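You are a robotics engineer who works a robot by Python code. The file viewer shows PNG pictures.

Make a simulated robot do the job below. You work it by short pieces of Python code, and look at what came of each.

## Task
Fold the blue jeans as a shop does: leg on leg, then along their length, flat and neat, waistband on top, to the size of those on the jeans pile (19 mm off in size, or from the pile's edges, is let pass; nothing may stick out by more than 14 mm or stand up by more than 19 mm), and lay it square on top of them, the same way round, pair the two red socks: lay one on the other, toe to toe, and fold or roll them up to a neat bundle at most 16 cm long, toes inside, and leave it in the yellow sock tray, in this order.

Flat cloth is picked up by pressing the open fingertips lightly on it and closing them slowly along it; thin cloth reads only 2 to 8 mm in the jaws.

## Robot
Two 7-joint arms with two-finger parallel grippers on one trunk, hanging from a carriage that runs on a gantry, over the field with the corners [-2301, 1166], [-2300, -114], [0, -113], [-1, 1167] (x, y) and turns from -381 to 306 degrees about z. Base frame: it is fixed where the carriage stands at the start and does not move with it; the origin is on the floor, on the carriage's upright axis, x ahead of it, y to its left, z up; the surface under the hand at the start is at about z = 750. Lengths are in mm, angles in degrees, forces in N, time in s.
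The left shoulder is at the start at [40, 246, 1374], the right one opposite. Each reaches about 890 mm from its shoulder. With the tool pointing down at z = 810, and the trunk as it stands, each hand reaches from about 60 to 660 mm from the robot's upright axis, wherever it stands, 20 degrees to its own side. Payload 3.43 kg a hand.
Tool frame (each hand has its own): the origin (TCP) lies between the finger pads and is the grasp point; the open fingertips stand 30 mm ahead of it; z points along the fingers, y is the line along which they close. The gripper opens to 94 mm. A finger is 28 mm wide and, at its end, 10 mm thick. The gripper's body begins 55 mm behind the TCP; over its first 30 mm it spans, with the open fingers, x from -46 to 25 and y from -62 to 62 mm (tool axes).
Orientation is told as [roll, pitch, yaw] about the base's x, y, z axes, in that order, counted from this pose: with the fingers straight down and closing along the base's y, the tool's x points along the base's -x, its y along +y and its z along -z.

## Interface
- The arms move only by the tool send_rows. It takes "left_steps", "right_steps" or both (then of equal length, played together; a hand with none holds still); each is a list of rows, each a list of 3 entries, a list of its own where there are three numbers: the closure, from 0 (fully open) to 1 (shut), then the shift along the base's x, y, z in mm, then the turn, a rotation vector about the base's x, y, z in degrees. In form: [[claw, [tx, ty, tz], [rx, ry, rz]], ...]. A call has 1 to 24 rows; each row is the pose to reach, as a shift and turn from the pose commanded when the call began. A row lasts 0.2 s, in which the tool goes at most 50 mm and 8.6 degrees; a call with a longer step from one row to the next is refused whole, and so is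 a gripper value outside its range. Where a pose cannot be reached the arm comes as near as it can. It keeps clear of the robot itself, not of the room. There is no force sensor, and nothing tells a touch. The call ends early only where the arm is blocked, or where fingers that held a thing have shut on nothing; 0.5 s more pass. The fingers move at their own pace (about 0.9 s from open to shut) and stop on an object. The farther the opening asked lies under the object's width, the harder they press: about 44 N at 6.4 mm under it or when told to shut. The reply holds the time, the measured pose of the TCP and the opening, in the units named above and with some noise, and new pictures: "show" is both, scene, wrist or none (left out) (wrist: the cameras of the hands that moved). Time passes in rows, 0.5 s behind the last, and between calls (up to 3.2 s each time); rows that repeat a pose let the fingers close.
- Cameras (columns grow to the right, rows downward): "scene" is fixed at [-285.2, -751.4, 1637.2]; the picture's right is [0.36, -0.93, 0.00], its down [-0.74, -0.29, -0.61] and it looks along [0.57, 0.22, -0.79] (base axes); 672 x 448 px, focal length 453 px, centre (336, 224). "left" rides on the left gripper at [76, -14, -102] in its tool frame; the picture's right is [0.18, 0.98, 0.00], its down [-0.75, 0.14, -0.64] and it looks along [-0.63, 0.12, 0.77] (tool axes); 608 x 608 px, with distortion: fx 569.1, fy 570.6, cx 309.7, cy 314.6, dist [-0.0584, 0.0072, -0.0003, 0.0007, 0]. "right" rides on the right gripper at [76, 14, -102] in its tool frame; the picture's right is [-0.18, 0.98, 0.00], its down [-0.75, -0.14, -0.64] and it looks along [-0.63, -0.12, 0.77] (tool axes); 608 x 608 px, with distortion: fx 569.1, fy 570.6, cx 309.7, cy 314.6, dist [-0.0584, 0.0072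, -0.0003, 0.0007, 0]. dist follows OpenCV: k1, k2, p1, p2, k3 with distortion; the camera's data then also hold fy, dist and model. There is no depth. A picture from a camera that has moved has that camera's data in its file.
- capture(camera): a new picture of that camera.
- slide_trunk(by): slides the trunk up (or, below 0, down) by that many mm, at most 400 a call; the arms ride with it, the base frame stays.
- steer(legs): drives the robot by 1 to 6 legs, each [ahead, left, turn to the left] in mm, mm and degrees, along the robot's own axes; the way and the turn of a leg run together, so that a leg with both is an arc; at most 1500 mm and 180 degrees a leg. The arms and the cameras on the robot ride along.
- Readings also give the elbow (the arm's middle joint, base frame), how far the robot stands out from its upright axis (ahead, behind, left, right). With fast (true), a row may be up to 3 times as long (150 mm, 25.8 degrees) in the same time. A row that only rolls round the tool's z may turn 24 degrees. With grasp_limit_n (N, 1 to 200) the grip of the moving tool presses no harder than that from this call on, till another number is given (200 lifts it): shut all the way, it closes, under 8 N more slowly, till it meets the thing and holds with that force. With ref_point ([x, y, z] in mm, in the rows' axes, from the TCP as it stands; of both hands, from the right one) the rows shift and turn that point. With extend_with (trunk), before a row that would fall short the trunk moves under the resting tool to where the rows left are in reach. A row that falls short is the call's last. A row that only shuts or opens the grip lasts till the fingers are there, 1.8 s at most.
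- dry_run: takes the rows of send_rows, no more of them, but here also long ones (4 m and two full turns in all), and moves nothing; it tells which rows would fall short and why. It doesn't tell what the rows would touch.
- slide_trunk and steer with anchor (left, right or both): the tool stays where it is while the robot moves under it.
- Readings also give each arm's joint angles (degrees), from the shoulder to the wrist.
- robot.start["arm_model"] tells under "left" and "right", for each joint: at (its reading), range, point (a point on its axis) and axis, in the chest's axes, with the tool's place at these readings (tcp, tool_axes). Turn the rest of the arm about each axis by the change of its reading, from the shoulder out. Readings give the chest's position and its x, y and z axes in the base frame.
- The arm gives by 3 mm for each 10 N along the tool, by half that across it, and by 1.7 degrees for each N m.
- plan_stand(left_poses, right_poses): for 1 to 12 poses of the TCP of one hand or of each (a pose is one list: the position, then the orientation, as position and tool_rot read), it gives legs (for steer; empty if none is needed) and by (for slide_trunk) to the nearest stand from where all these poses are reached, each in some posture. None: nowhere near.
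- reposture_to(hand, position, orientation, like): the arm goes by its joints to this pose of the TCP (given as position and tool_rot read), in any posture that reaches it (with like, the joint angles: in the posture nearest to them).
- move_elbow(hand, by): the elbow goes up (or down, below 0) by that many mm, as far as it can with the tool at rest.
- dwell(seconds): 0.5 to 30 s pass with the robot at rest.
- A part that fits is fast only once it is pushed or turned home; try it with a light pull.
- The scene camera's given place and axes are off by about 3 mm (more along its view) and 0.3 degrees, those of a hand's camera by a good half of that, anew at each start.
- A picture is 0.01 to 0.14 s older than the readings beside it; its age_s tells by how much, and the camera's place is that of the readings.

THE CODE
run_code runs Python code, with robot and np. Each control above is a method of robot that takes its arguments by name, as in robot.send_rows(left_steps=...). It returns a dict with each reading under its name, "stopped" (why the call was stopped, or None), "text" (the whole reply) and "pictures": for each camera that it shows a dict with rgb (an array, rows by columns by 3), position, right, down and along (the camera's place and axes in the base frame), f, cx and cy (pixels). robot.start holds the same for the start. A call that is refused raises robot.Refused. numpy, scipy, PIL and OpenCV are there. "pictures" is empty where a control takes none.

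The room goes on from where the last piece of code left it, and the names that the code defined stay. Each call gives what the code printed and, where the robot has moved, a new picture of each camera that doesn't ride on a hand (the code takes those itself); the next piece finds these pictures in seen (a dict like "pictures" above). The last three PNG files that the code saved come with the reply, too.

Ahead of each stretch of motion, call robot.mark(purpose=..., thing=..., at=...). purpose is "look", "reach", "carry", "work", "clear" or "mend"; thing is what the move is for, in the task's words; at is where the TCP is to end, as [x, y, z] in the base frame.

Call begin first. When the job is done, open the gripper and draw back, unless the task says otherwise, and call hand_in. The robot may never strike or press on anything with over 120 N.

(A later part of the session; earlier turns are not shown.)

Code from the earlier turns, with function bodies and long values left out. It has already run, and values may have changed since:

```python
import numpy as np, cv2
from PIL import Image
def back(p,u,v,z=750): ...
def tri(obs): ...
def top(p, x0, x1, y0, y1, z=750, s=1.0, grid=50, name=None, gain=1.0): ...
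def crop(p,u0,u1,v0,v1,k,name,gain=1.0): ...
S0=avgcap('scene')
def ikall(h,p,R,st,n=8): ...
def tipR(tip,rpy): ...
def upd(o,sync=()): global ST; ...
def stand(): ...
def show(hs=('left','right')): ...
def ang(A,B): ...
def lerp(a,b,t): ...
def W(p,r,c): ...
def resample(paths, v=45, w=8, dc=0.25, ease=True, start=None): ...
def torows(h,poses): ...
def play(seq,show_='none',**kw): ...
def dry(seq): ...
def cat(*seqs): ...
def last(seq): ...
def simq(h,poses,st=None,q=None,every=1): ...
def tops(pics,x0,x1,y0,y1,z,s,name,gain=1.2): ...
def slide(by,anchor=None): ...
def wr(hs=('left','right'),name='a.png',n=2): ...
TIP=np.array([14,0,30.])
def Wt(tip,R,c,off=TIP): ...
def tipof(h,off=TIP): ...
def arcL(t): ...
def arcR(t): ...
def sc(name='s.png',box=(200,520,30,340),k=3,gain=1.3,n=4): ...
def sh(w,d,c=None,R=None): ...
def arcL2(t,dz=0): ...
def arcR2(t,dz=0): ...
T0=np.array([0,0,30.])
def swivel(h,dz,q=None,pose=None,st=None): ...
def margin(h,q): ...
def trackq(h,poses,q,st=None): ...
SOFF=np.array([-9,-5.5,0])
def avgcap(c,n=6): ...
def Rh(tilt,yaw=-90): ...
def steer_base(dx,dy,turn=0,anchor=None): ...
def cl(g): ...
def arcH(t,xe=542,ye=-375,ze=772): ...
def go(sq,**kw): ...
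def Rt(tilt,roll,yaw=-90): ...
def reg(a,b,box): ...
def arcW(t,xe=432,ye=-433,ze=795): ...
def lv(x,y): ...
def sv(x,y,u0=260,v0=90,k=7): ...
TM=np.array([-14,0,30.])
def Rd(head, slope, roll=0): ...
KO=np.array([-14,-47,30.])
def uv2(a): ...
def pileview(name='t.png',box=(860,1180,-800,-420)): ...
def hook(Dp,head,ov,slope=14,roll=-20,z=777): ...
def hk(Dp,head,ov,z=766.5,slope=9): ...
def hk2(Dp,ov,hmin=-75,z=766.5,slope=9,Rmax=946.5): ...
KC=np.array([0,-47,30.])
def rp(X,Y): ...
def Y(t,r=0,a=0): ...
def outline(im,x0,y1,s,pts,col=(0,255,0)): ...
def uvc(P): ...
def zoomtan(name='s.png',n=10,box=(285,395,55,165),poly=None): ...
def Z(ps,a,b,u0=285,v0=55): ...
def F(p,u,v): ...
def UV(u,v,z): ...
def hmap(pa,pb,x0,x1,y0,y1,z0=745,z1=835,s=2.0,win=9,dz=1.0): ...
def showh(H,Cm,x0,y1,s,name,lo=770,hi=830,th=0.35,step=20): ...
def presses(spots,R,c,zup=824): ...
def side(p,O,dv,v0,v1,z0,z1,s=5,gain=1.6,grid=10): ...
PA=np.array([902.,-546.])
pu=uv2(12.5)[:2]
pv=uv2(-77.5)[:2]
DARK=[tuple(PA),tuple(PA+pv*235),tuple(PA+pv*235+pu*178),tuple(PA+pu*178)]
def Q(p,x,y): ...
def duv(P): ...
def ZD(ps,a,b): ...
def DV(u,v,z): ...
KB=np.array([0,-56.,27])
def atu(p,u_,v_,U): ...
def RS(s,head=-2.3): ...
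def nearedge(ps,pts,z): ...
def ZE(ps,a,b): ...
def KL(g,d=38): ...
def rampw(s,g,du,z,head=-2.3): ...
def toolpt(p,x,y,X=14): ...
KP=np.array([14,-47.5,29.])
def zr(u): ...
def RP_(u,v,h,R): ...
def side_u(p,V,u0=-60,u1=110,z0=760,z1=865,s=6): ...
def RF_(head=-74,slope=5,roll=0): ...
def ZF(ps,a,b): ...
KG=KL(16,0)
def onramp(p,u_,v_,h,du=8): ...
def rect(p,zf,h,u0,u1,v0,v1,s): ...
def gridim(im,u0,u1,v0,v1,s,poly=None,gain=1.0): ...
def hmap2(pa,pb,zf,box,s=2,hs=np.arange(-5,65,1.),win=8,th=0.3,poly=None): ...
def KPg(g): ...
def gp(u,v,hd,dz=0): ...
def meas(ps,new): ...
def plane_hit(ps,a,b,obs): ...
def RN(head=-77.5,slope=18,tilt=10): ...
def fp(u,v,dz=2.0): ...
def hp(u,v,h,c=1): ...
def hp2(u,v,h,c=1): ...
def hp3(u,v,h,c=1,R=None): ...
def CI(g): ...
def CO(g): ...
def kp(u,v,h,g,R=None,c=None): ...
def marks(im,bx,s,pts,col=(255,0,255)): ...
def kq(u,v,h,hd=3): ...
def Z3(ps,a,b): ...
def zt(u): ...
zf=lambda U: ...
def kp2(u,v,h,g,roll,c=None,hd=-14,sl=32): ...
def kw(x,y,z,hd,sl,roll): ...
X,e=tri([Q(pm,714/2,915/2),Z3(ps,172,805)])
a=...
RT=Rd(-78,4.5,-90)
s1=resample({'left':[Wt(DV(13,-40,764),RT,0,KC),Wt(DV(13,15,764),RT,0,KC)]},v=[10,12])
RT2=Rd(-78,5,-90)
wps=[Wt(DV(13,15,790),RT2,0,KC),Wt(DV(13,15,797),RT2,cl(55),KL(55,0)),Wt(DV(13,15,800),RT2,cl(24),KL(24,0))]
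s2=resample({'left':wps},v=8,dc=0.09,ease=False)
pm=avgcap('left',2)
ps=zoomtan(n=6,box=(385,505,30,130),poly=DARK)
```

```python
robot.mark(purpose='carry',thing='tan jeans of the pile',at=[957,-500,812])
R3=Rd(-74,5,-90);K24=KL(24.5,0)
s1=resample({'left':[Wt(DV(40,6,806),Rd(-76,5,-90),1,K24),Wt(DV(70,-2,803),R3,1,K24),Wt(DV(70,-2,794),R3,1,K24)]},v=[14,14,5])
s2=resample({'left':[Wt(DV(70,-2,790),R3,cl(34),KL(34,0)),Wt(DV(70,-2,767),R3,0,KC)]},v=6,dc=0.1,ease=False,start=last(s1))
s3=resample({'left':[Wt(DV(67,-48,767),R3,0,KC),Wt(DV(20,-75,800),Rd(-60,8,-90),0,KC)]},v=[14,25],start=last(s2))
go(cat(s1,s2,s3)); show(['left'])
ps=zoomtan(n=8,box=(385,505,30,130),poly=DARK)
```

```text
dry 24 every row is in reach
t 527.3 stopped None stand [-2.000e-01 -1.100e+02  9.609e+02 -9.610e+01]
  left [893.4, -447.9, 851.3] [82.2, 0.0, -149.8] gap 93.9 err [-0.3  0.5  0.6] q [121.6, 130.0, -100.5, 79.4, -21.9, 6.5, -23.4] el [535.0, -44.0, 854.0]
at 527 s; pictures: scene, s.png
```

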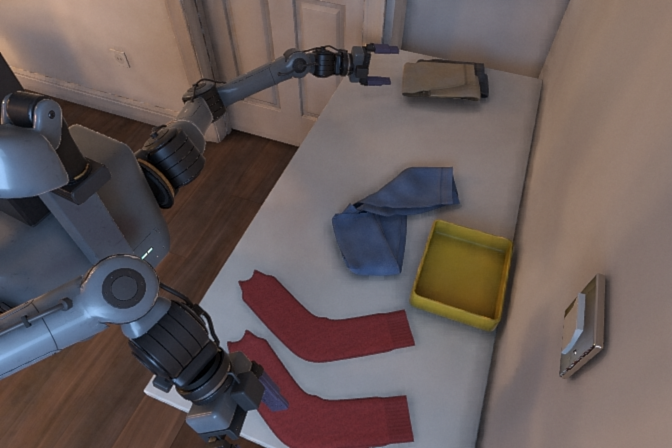

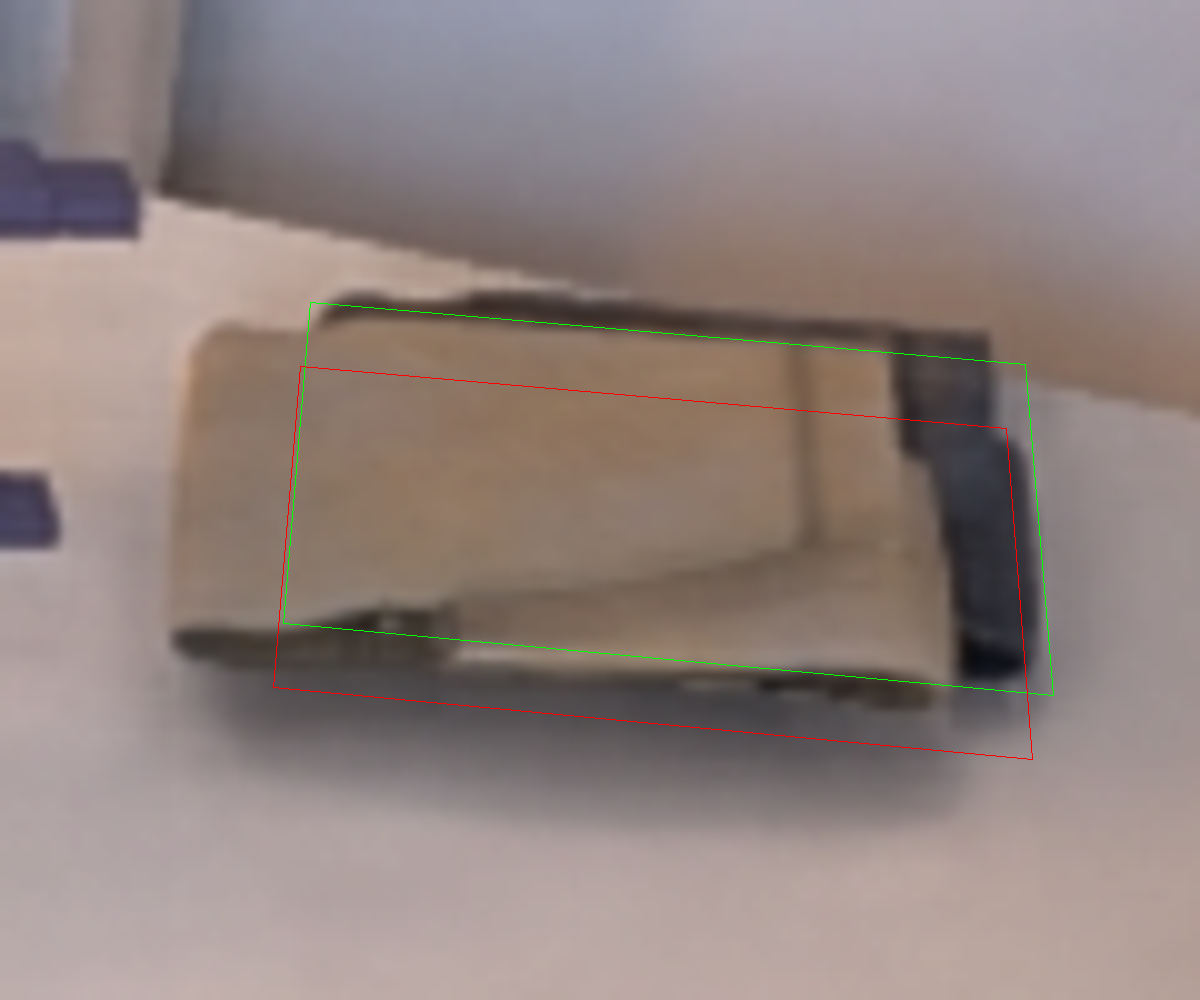

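```python
print('A',duv(back(*Z3(ps,168,632),787)),'B',duv(back(*Z3(ps,950,692),787)))
robot.mark(purpose='reach',thing='tan jeans of the pile',at=[915,-620,815])
R4=Rd(2,5,-90)
wps=[Wt(DV(-45,-45,812),Rd(-38,8,-90),0,KC),Wt(DV(-70,55,795),Rd(-10,7,-90),0,KC),Wt(DV(-52,66,767),R4,0,KC)]
sq=resample({'left':wps},v=[30,30,14],w=7.5)
nx=resample({'left':[Wt(DV(26,81,767),R4,0,KC),Wt(DV(26,81,800),R4,1,K24)]},start=last(sq))
simq('left',cat(sq,nx)['left'],every=3); dry(cat(sq,nx))
go(sq); show(['left'])
pm=avgcap('left',4); print(duv(pm['position']))
Image.fromarray(np.clip(255*(np.rot90(pm['rgb'],1)/255.)**0.6,0,255).astype(np.uint8)).resize((1216,1216),Image.BICUBIC).save('a.png')
```

```text
A [-27.1 -35.3 787. ] B [-20.4 200.3 787. ]
left 0 [ 884. -456.  853.] 0.0 0.0 [ 123.  131. -102.   84.  -20.   -0.  -22.] [532. -42. 848.]
left 3 [ 829. -507.  861.] 0.0 0.0 [ 127.  128. -114.  101.   -4.  -40.  -19.] [539. -66. 840.]
left 6 [ 823. -590.  848.] 0.0 0.0 [ 131.  103. -137.   87.    7.  -69.   -4.] [ 576. -187.  909.]
left 9 [ 837. -620.  822.] 0.0 0.0 [ 101.   76. -117.   61.  -48.  -72.   62.] [ 549. -319.  967.]
left 12 [ 905. -621.  816.] 0.0 0.0 [  94.   68. -120.   39.  -37.  -58.   56.] [ 528. -358.  955.]
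left 15 [ 917. -620.  815.] 0.0 0.0 [  91.   67. -119.   33.  -34.  -54.   54.] [ 522. -367.  948.]
left 17 [ 916. -620.  815.] 0.0 0.0 [  91.   67. -119.   34.  -35.  -55.   55.] [ 522. -366.  948.]
dry 18 every row is in reach
dry 11 every row is in reach
t 530.2 stopped None stand [-2.000e-01 -1.098e+02  9.613e+02 -9.610e+01]
  left [839.9, -622.5, 816.8] [85.0, -0.1, -87.8] gap 93.9 err [0.2 0.1 0.4] q [100.0, 70.9, -120.4, 54.5, -54.4, -69.1, 70.5] el [536.0, -345.0, 969.0]
[-165.   -32.1  810.7]
at 530 s; pictures: scene, a.png
```

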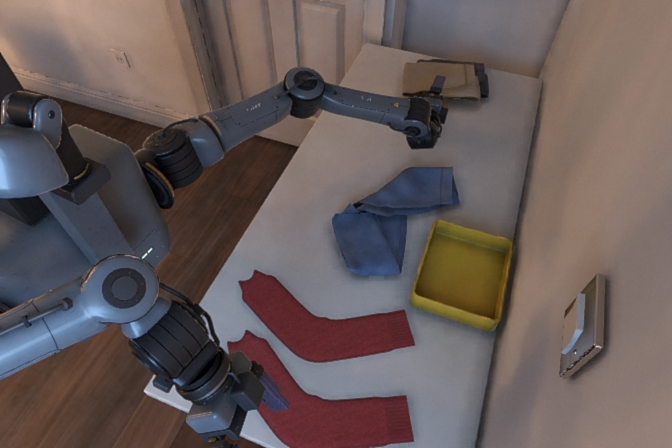

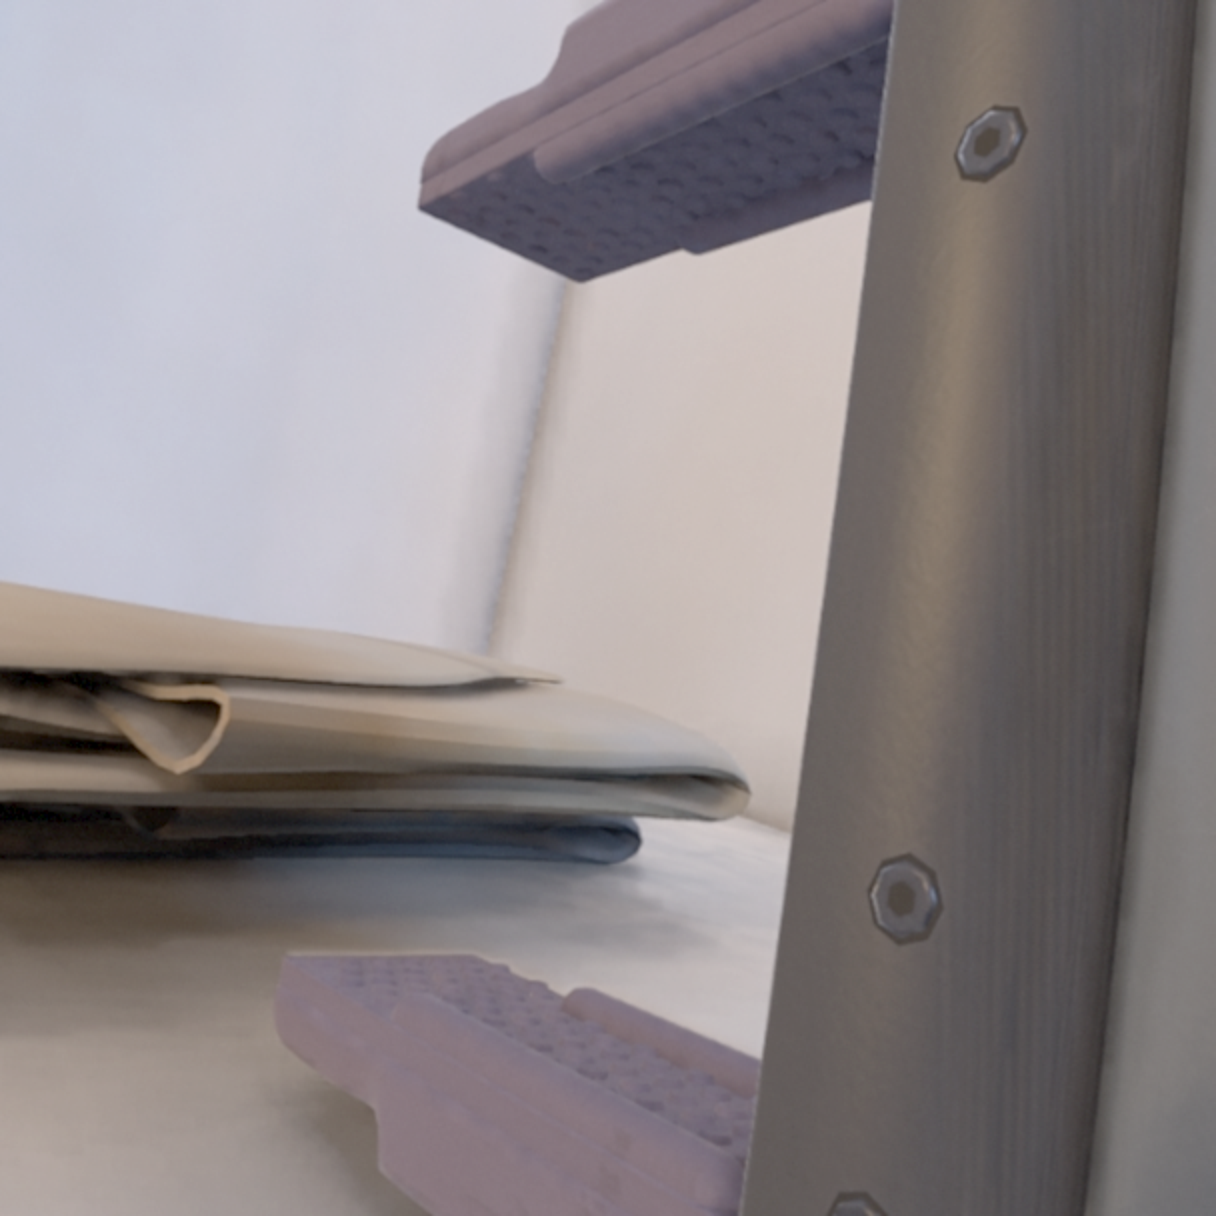

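```python
s1=resample({'left':[Wt(DV(-30,71,766.5),R4,0,KC),Wt(DV(26,81,766.5),R4,0,KC)]},v=[12,12])
R5=RS(8,2)
wps=[Wt(DV(26,81,785),R5,0,KC),Wt(DV(26,81,792),R5,cl(55),KL(55,0)),Wt(DV(26,81,793),R5,cl(24),KL(24,0))]
s2=resample({'left':wps},v=8,dc=0.1,ease=False,start=last(s1)); s2['left']+=[sh(wps[-1],[0,0,0],1.0)]
go(cat(s1,s2)); show(['left'])
sa=zoomtan('a.png',n=8,box=(385,505,30,130),poly=DARK)
robot.mark(purpose='mend',thing='jeans pile (dark piece back to its place)',at=[885,-612,810])
go(resample({'left':[Wt(DV(26,81,792),RS(13,2),1,K24),Wt(DV(12,75,792),RS(13,3),1,K24)]},v=4,w=2)); show(['left']); print(duv(tipof('left',K24)))
sb=zoomtan(n=8,box=(385,505,30,130),poly=DARK)
```

```text
dry 19 every row is in reach
t 535.1 stopped None stand [-3.000e-01 -1.099e+02  9.613e+02 -9.610e+01]
  left [916.4, -619.7, 808.9] [82.0, -1.6, -88.0] gap 24.5 err [-0.4  0.4 -0.1] q [91.7, 65.8, -120.6, 32.4, -37.7, -50.9, 58.6] el [520.0, -370.0, 950.0]
dry 8 every row is in reach
t 537.1 stopped None stand [   1.1 -110.5  961.1  -96.1]
  left [906.7, -618.3, 812.9] [79.1, -2.3, -87.1] gap 24.2 err [ 3.3 -0.9  2.3] q [96.2, 67.2, -121.7, 36.6, -43.1, -51.5, 61.7] el [524.0, -364.0, 962.0]
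[ 15.6  76.8 795.2]
at 537 s; pictures: scene, a.png, s.png
```

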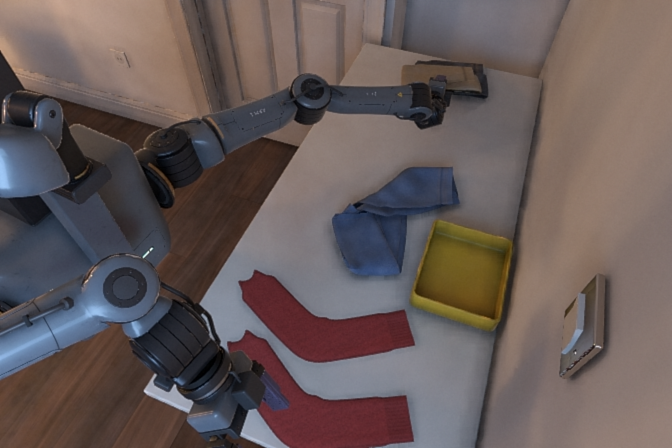

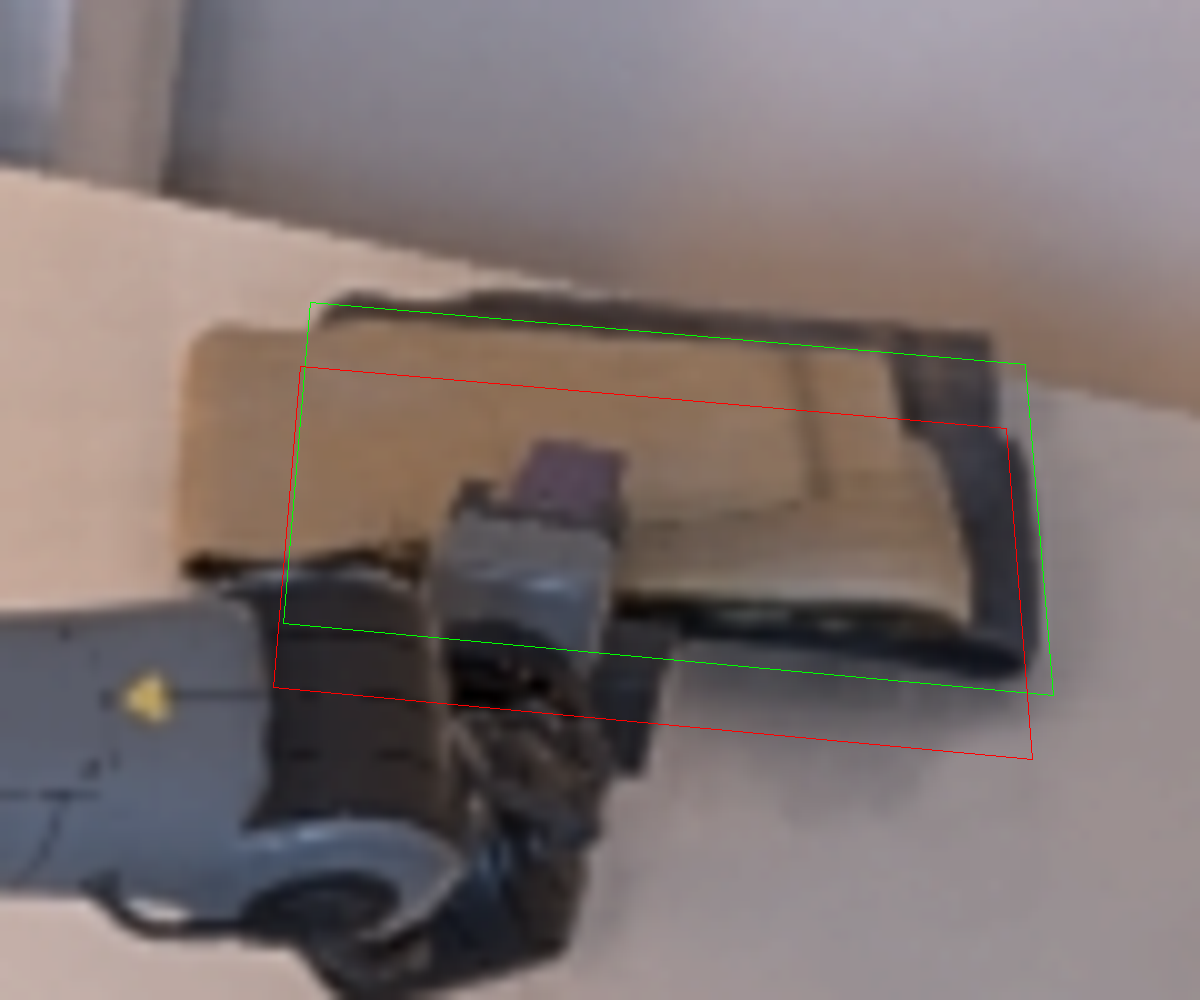

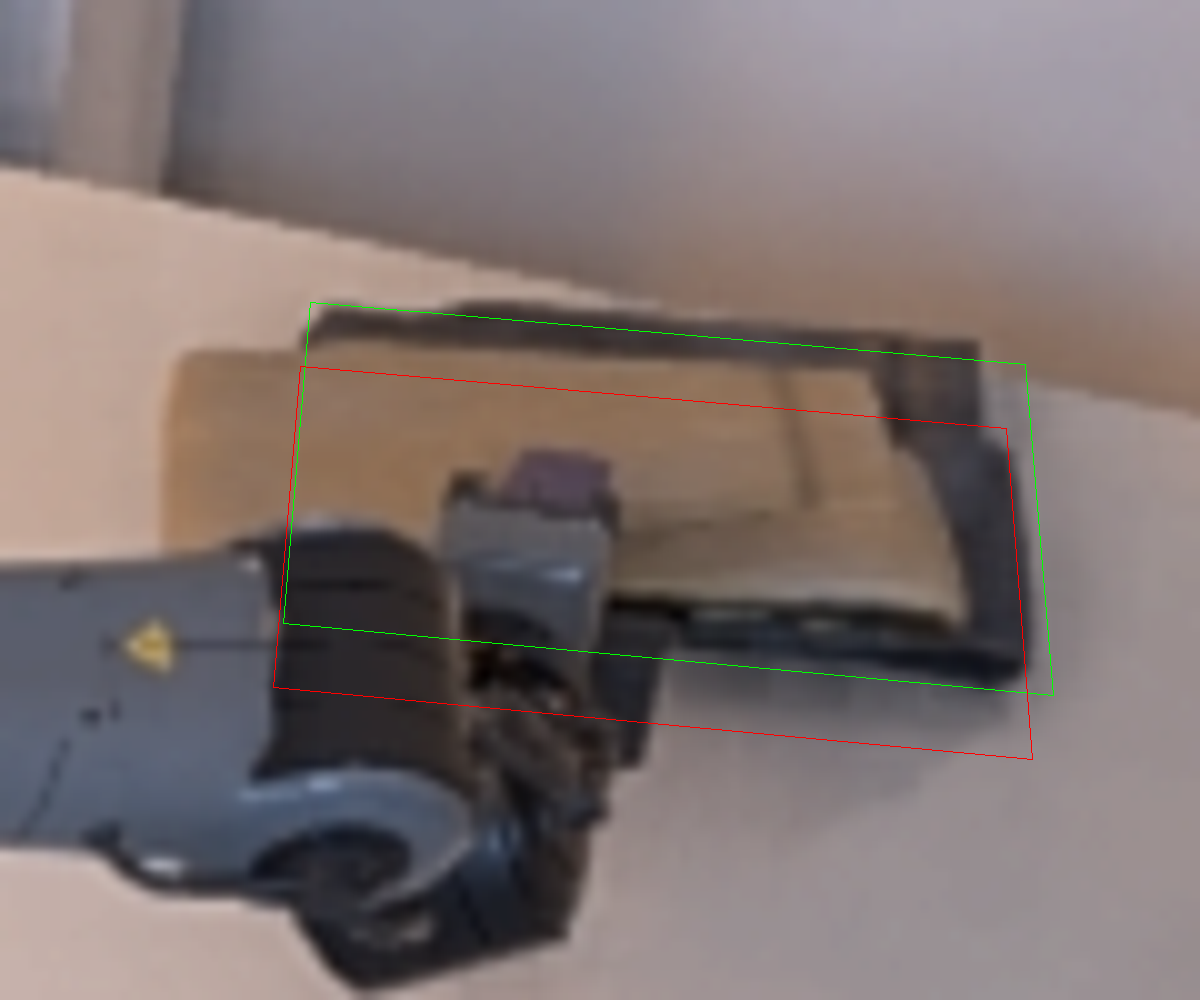

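```python
go(resample({'left':[Wt(DV(-16,69,791.5),RS(14,4),1,K24)]},v=5,w=2)); show(['left']); print(duv(tipof('left',K24)))
sb=zoomtan(n=10,box=(385,505,30,130),poly=DARK)
```

```text
dry 7 every row is in reach
t 538.8 stopped None stand [   1.6 -110.3  961.1  -96.1]
  left [879.7, -618.0, 813.6] [78.2, -2.2, -86.0] gap 24.5 err [4.6 0.1 3. ] q [98.7, 69.2, -119.2, 43.9, -50.1, -57.6, 65.8] el [530.0, -354.0, 968.0]
[-10.9  70.1 795.5]
at 539 s; pictures: scene, s.png
```

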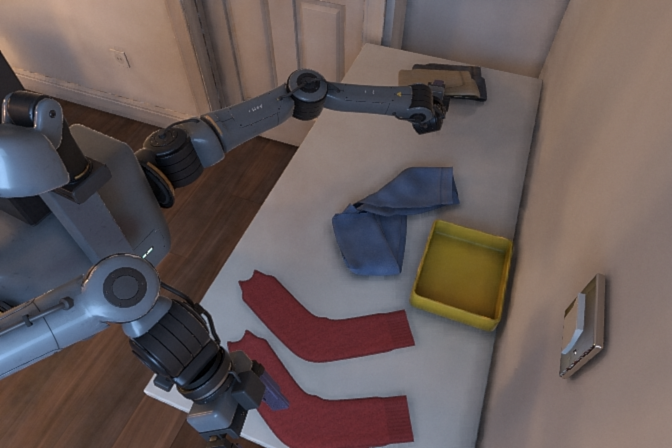

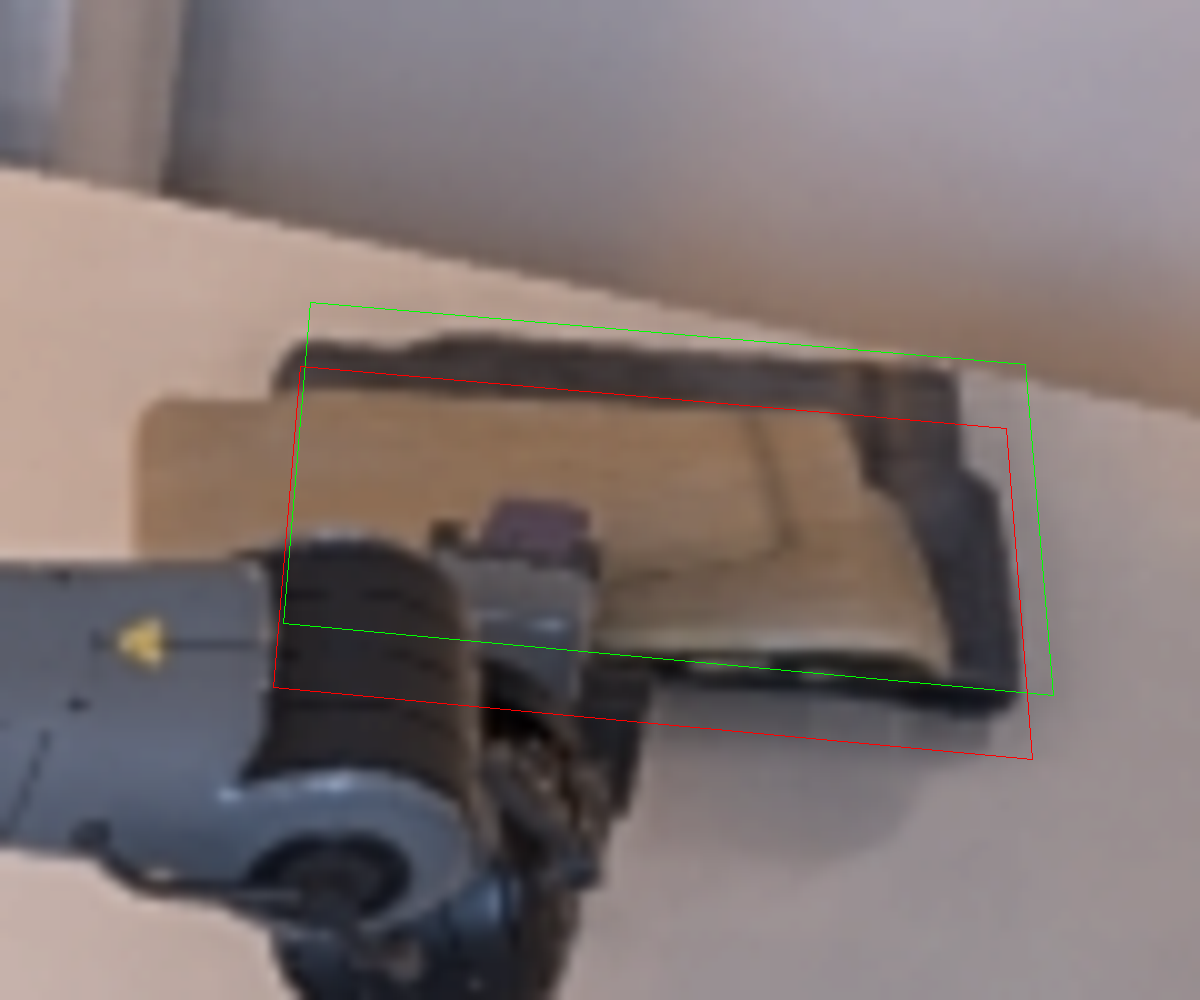

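```python
import linecache, inspect
print(T0,TIP,TM,KO,KC,KB,KP,KG,K24)
show(['left','right'])
```

```text
[ 0.  0. 30.] [14.  0. 30.] [-14.   0.  30.] [-14. -47.  30.] [  0. -47.  30.] [  0. -56.  27.] [ 14.  -47.5  29. ] [ 0. -8. 30.] [  0.   -12.25  30.  ]
t 538.8 stopped None stand [   1.6 -110.3  961.1  -96.1]
  left [879.7, -618.0, 813.6] [78.2, -2.2, -86.0] gap 24.5 err [4.6 0.1 3. ] q [98.7, 69.2, -119.2, 43.9, -50.1, -57.6, 65.8] el [530.0, -354.0, 968.0]
  right [-178.4, -600.9, 989.7] [-19.1, -29.4, -68.3] gap 93.9 err [ 1.7 -0.3 -0.2] q [147.8, 24.7, -114.8, 110.5, -73.4, 14.4, 148.8] el [-383.0, -292.0, 1225.0]
at 539 s; pictures: none, as the robot has not moved
```

```python
ps=avgcap('scene',10)
crop(ps,0,672,0,448,2,'s.png',1.3)
top(ps,100,1160,-930,-280,z=755,s=1.4,gain=1.5,name='t.png')
Lq=avgcap('left',3);Image.fromarray(np.rot90(Lq['rgb'])).save('a.png')
print(ps['position'],ps['right'],ps['down'],ps['along'],SOFF)
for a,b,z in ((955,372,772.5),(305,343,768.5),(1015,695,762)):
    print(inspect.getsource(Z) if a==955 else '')
```

```text
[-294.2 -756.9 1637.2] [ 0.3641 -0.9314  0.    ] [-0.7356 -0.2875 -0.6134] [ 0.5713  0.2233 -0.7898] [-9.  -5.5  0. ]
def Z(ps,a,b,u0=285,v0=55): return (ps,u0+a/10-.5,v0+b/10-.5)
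at 539 s; pictures: s.png, t.png, a.png
```

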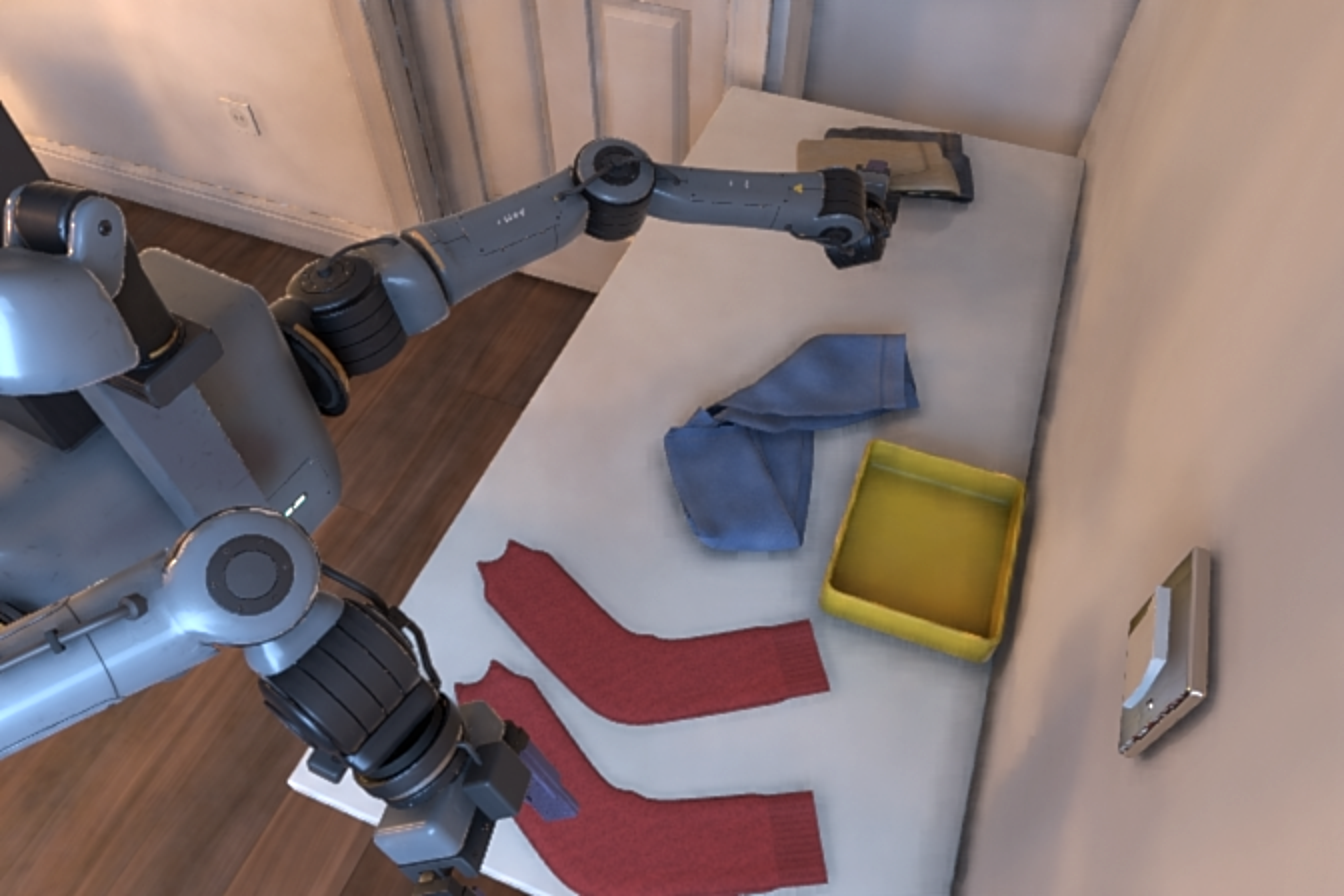

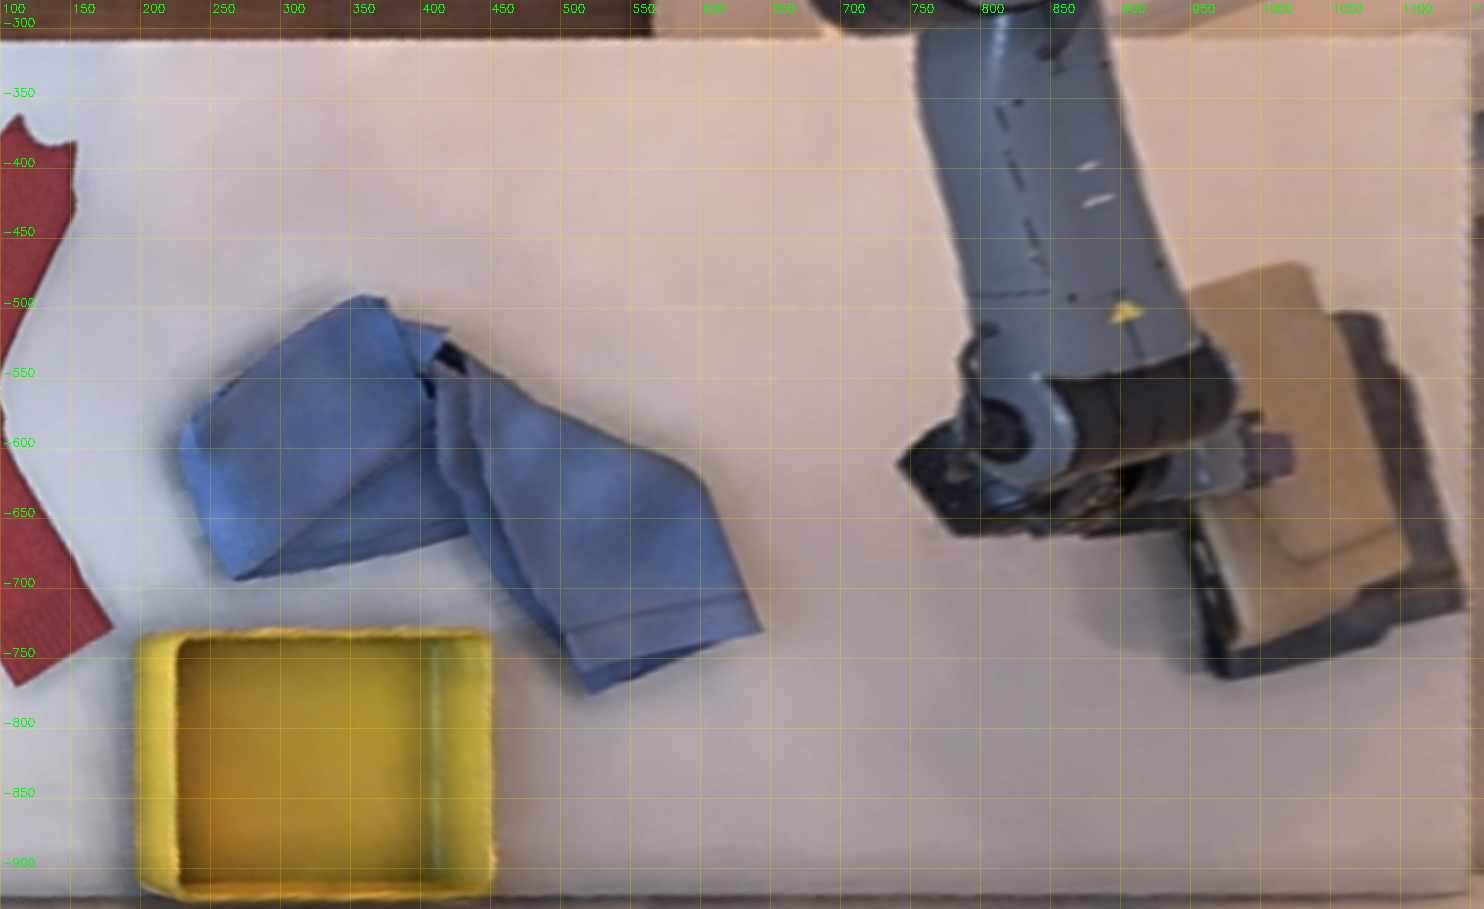

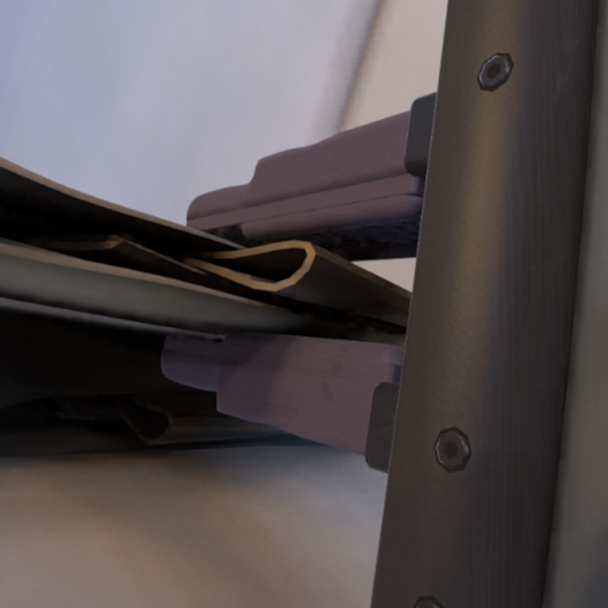

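```python
def B_(ps,a,b,z):
    _,u,v=Z3(ps,a,b);return duv(back(ps,u,v,z))
print(B_(ps,955,372,772.5),B_(ps,305,343,768.5),B_(ps,1015,695,762))
zoomtan('z.png',10,(385,505,30,130),DARK)
p0=S0
a=np.array(Image.fromarray(np.clip(p0['rgb'][30:130,385:505]*1.5,0,255).astype(np.uint8)).resize((1200,1000),Image.BICUBIC));Image.fromarray(a).save('z0.png')
print(DARK)
```

```text
[173.8 212.8 772.5] [ 1.639e+02 -1.000e-01  7.685e+02] [ 16.3 227.7 762. ]
[(np.float64(902.0), np.float64(-546.0)), (np.float64(952.8633092754542), np.float64(-775.4295616731844)), (np.float64(1126.6439985428024), np.float64(-736.903310392202)), (np.float64(1075.7806892673482), np.float64(-507.4737487190177))]
at 539 s; pictures: z.png, z0.png
```

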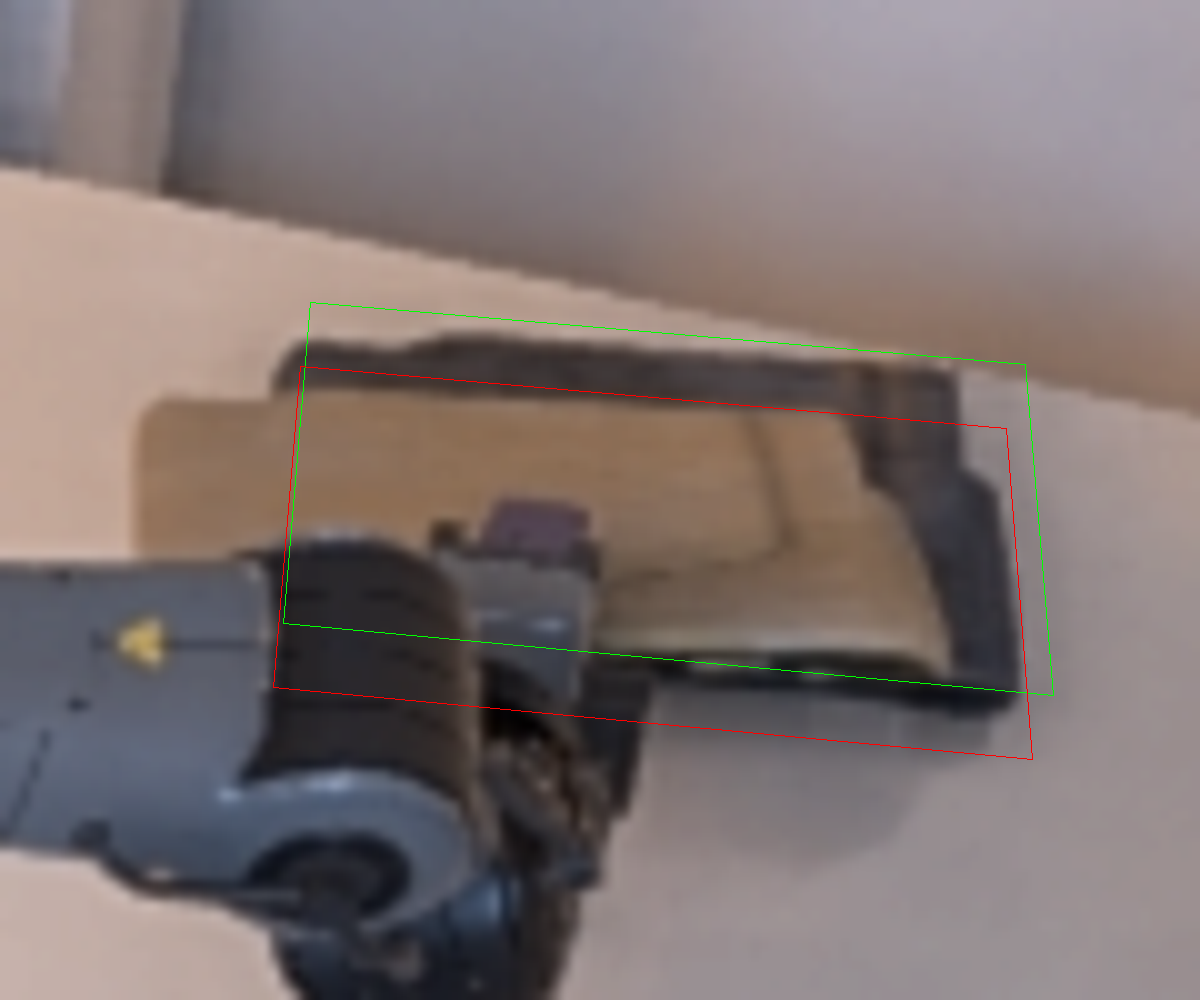

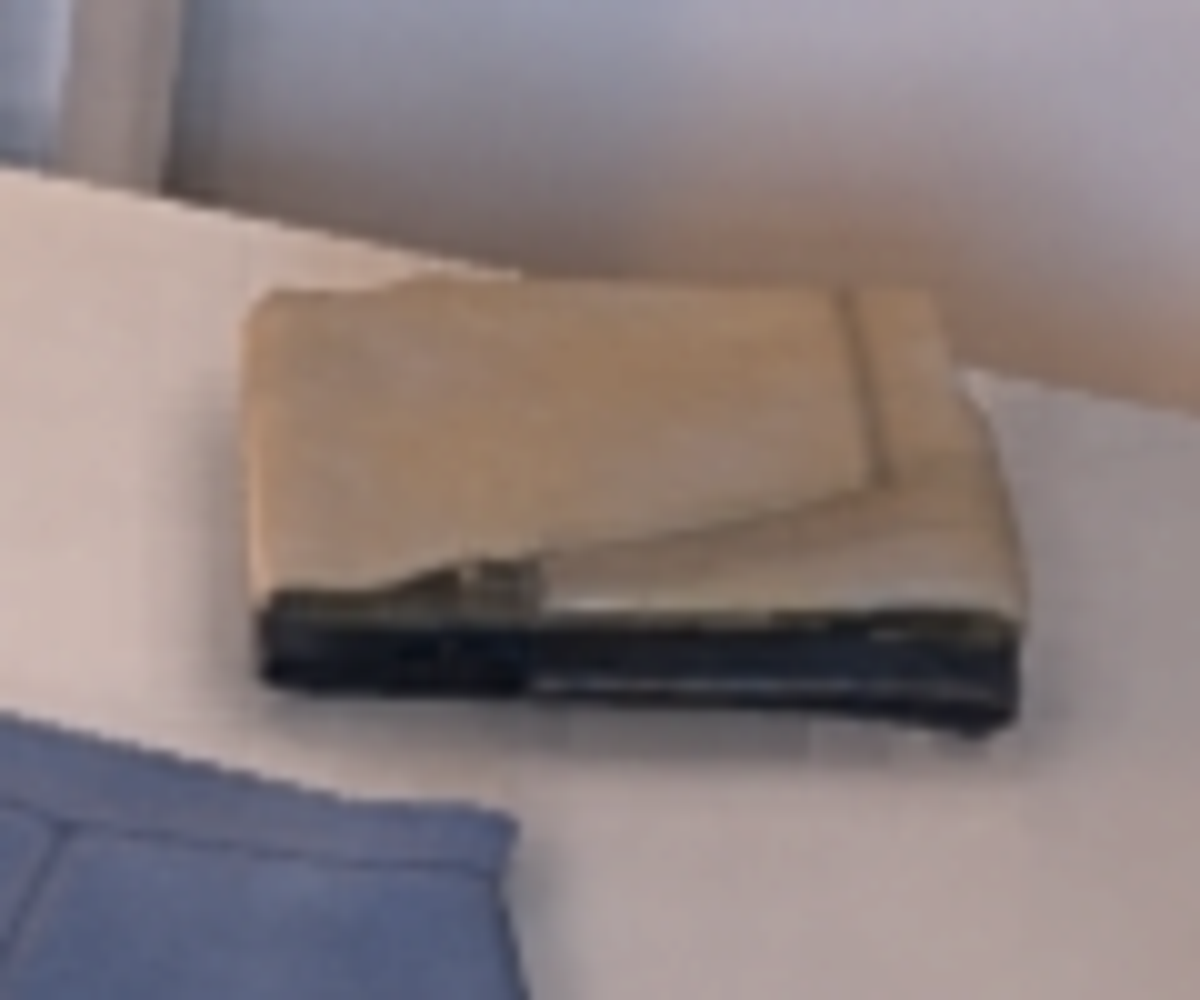

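```python
top(S0,150,1160,-930,-280,z=754,s=1.5,gain=1.5,name='t.png');
crop(ps,320,480,155,290,8,'s.png',1.6)
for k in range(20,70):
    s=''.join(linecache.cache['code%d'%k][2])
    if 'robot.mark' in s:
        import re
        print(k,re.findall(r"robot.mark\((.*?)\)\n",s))
```

```text
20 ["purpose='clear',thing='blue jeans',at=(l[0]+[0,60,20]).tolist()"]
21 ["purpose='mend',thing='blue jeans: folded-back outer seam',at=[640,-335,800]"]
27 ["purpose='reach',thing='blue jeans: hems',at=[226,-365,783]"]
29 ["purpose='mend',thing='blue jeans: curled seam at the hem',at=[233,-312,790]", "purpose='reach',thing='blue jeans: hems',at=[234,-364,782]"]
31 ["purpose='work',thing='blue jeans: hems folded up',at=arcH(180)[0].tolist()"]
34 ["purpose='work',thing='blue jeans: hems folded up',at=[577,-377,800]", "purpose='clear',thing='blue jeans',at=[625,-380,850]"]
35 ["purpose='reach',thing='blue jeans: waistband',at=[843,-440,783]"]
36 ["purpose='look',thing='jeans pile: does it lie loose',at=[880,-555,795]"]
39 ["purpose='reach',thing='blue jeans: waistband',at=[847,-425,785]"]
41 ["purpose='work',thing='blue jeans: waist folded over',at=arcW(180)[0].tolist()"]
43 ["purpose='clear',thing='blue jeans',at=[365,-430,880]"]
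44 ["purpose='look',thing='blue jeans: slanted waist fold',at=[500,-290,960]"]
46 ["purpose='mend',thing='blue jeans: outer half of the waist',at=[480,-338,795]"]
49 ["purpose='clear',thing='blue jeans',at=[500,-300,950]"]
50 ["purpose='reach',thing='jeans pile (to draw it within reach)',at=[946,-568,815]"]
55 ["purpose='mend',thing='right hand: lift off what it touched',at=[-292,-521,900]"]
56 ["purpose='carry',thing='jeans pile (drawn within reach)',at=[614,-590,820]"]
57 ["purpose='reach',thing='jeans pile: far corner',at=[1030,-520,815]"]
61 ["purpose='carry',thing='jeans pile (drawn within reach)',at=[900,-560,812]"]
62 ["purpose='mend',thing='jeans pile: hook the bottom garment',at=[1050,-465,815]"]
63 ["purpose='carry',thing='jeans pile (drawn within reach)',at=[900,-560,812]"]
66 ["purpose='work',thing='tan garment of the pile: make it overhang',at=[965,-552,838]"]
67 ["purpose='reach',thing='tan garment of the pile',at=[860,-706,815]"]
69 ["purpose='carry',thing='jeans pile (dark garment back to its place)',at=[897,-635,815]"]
at 539 s; pictures: t.png, s.png
```

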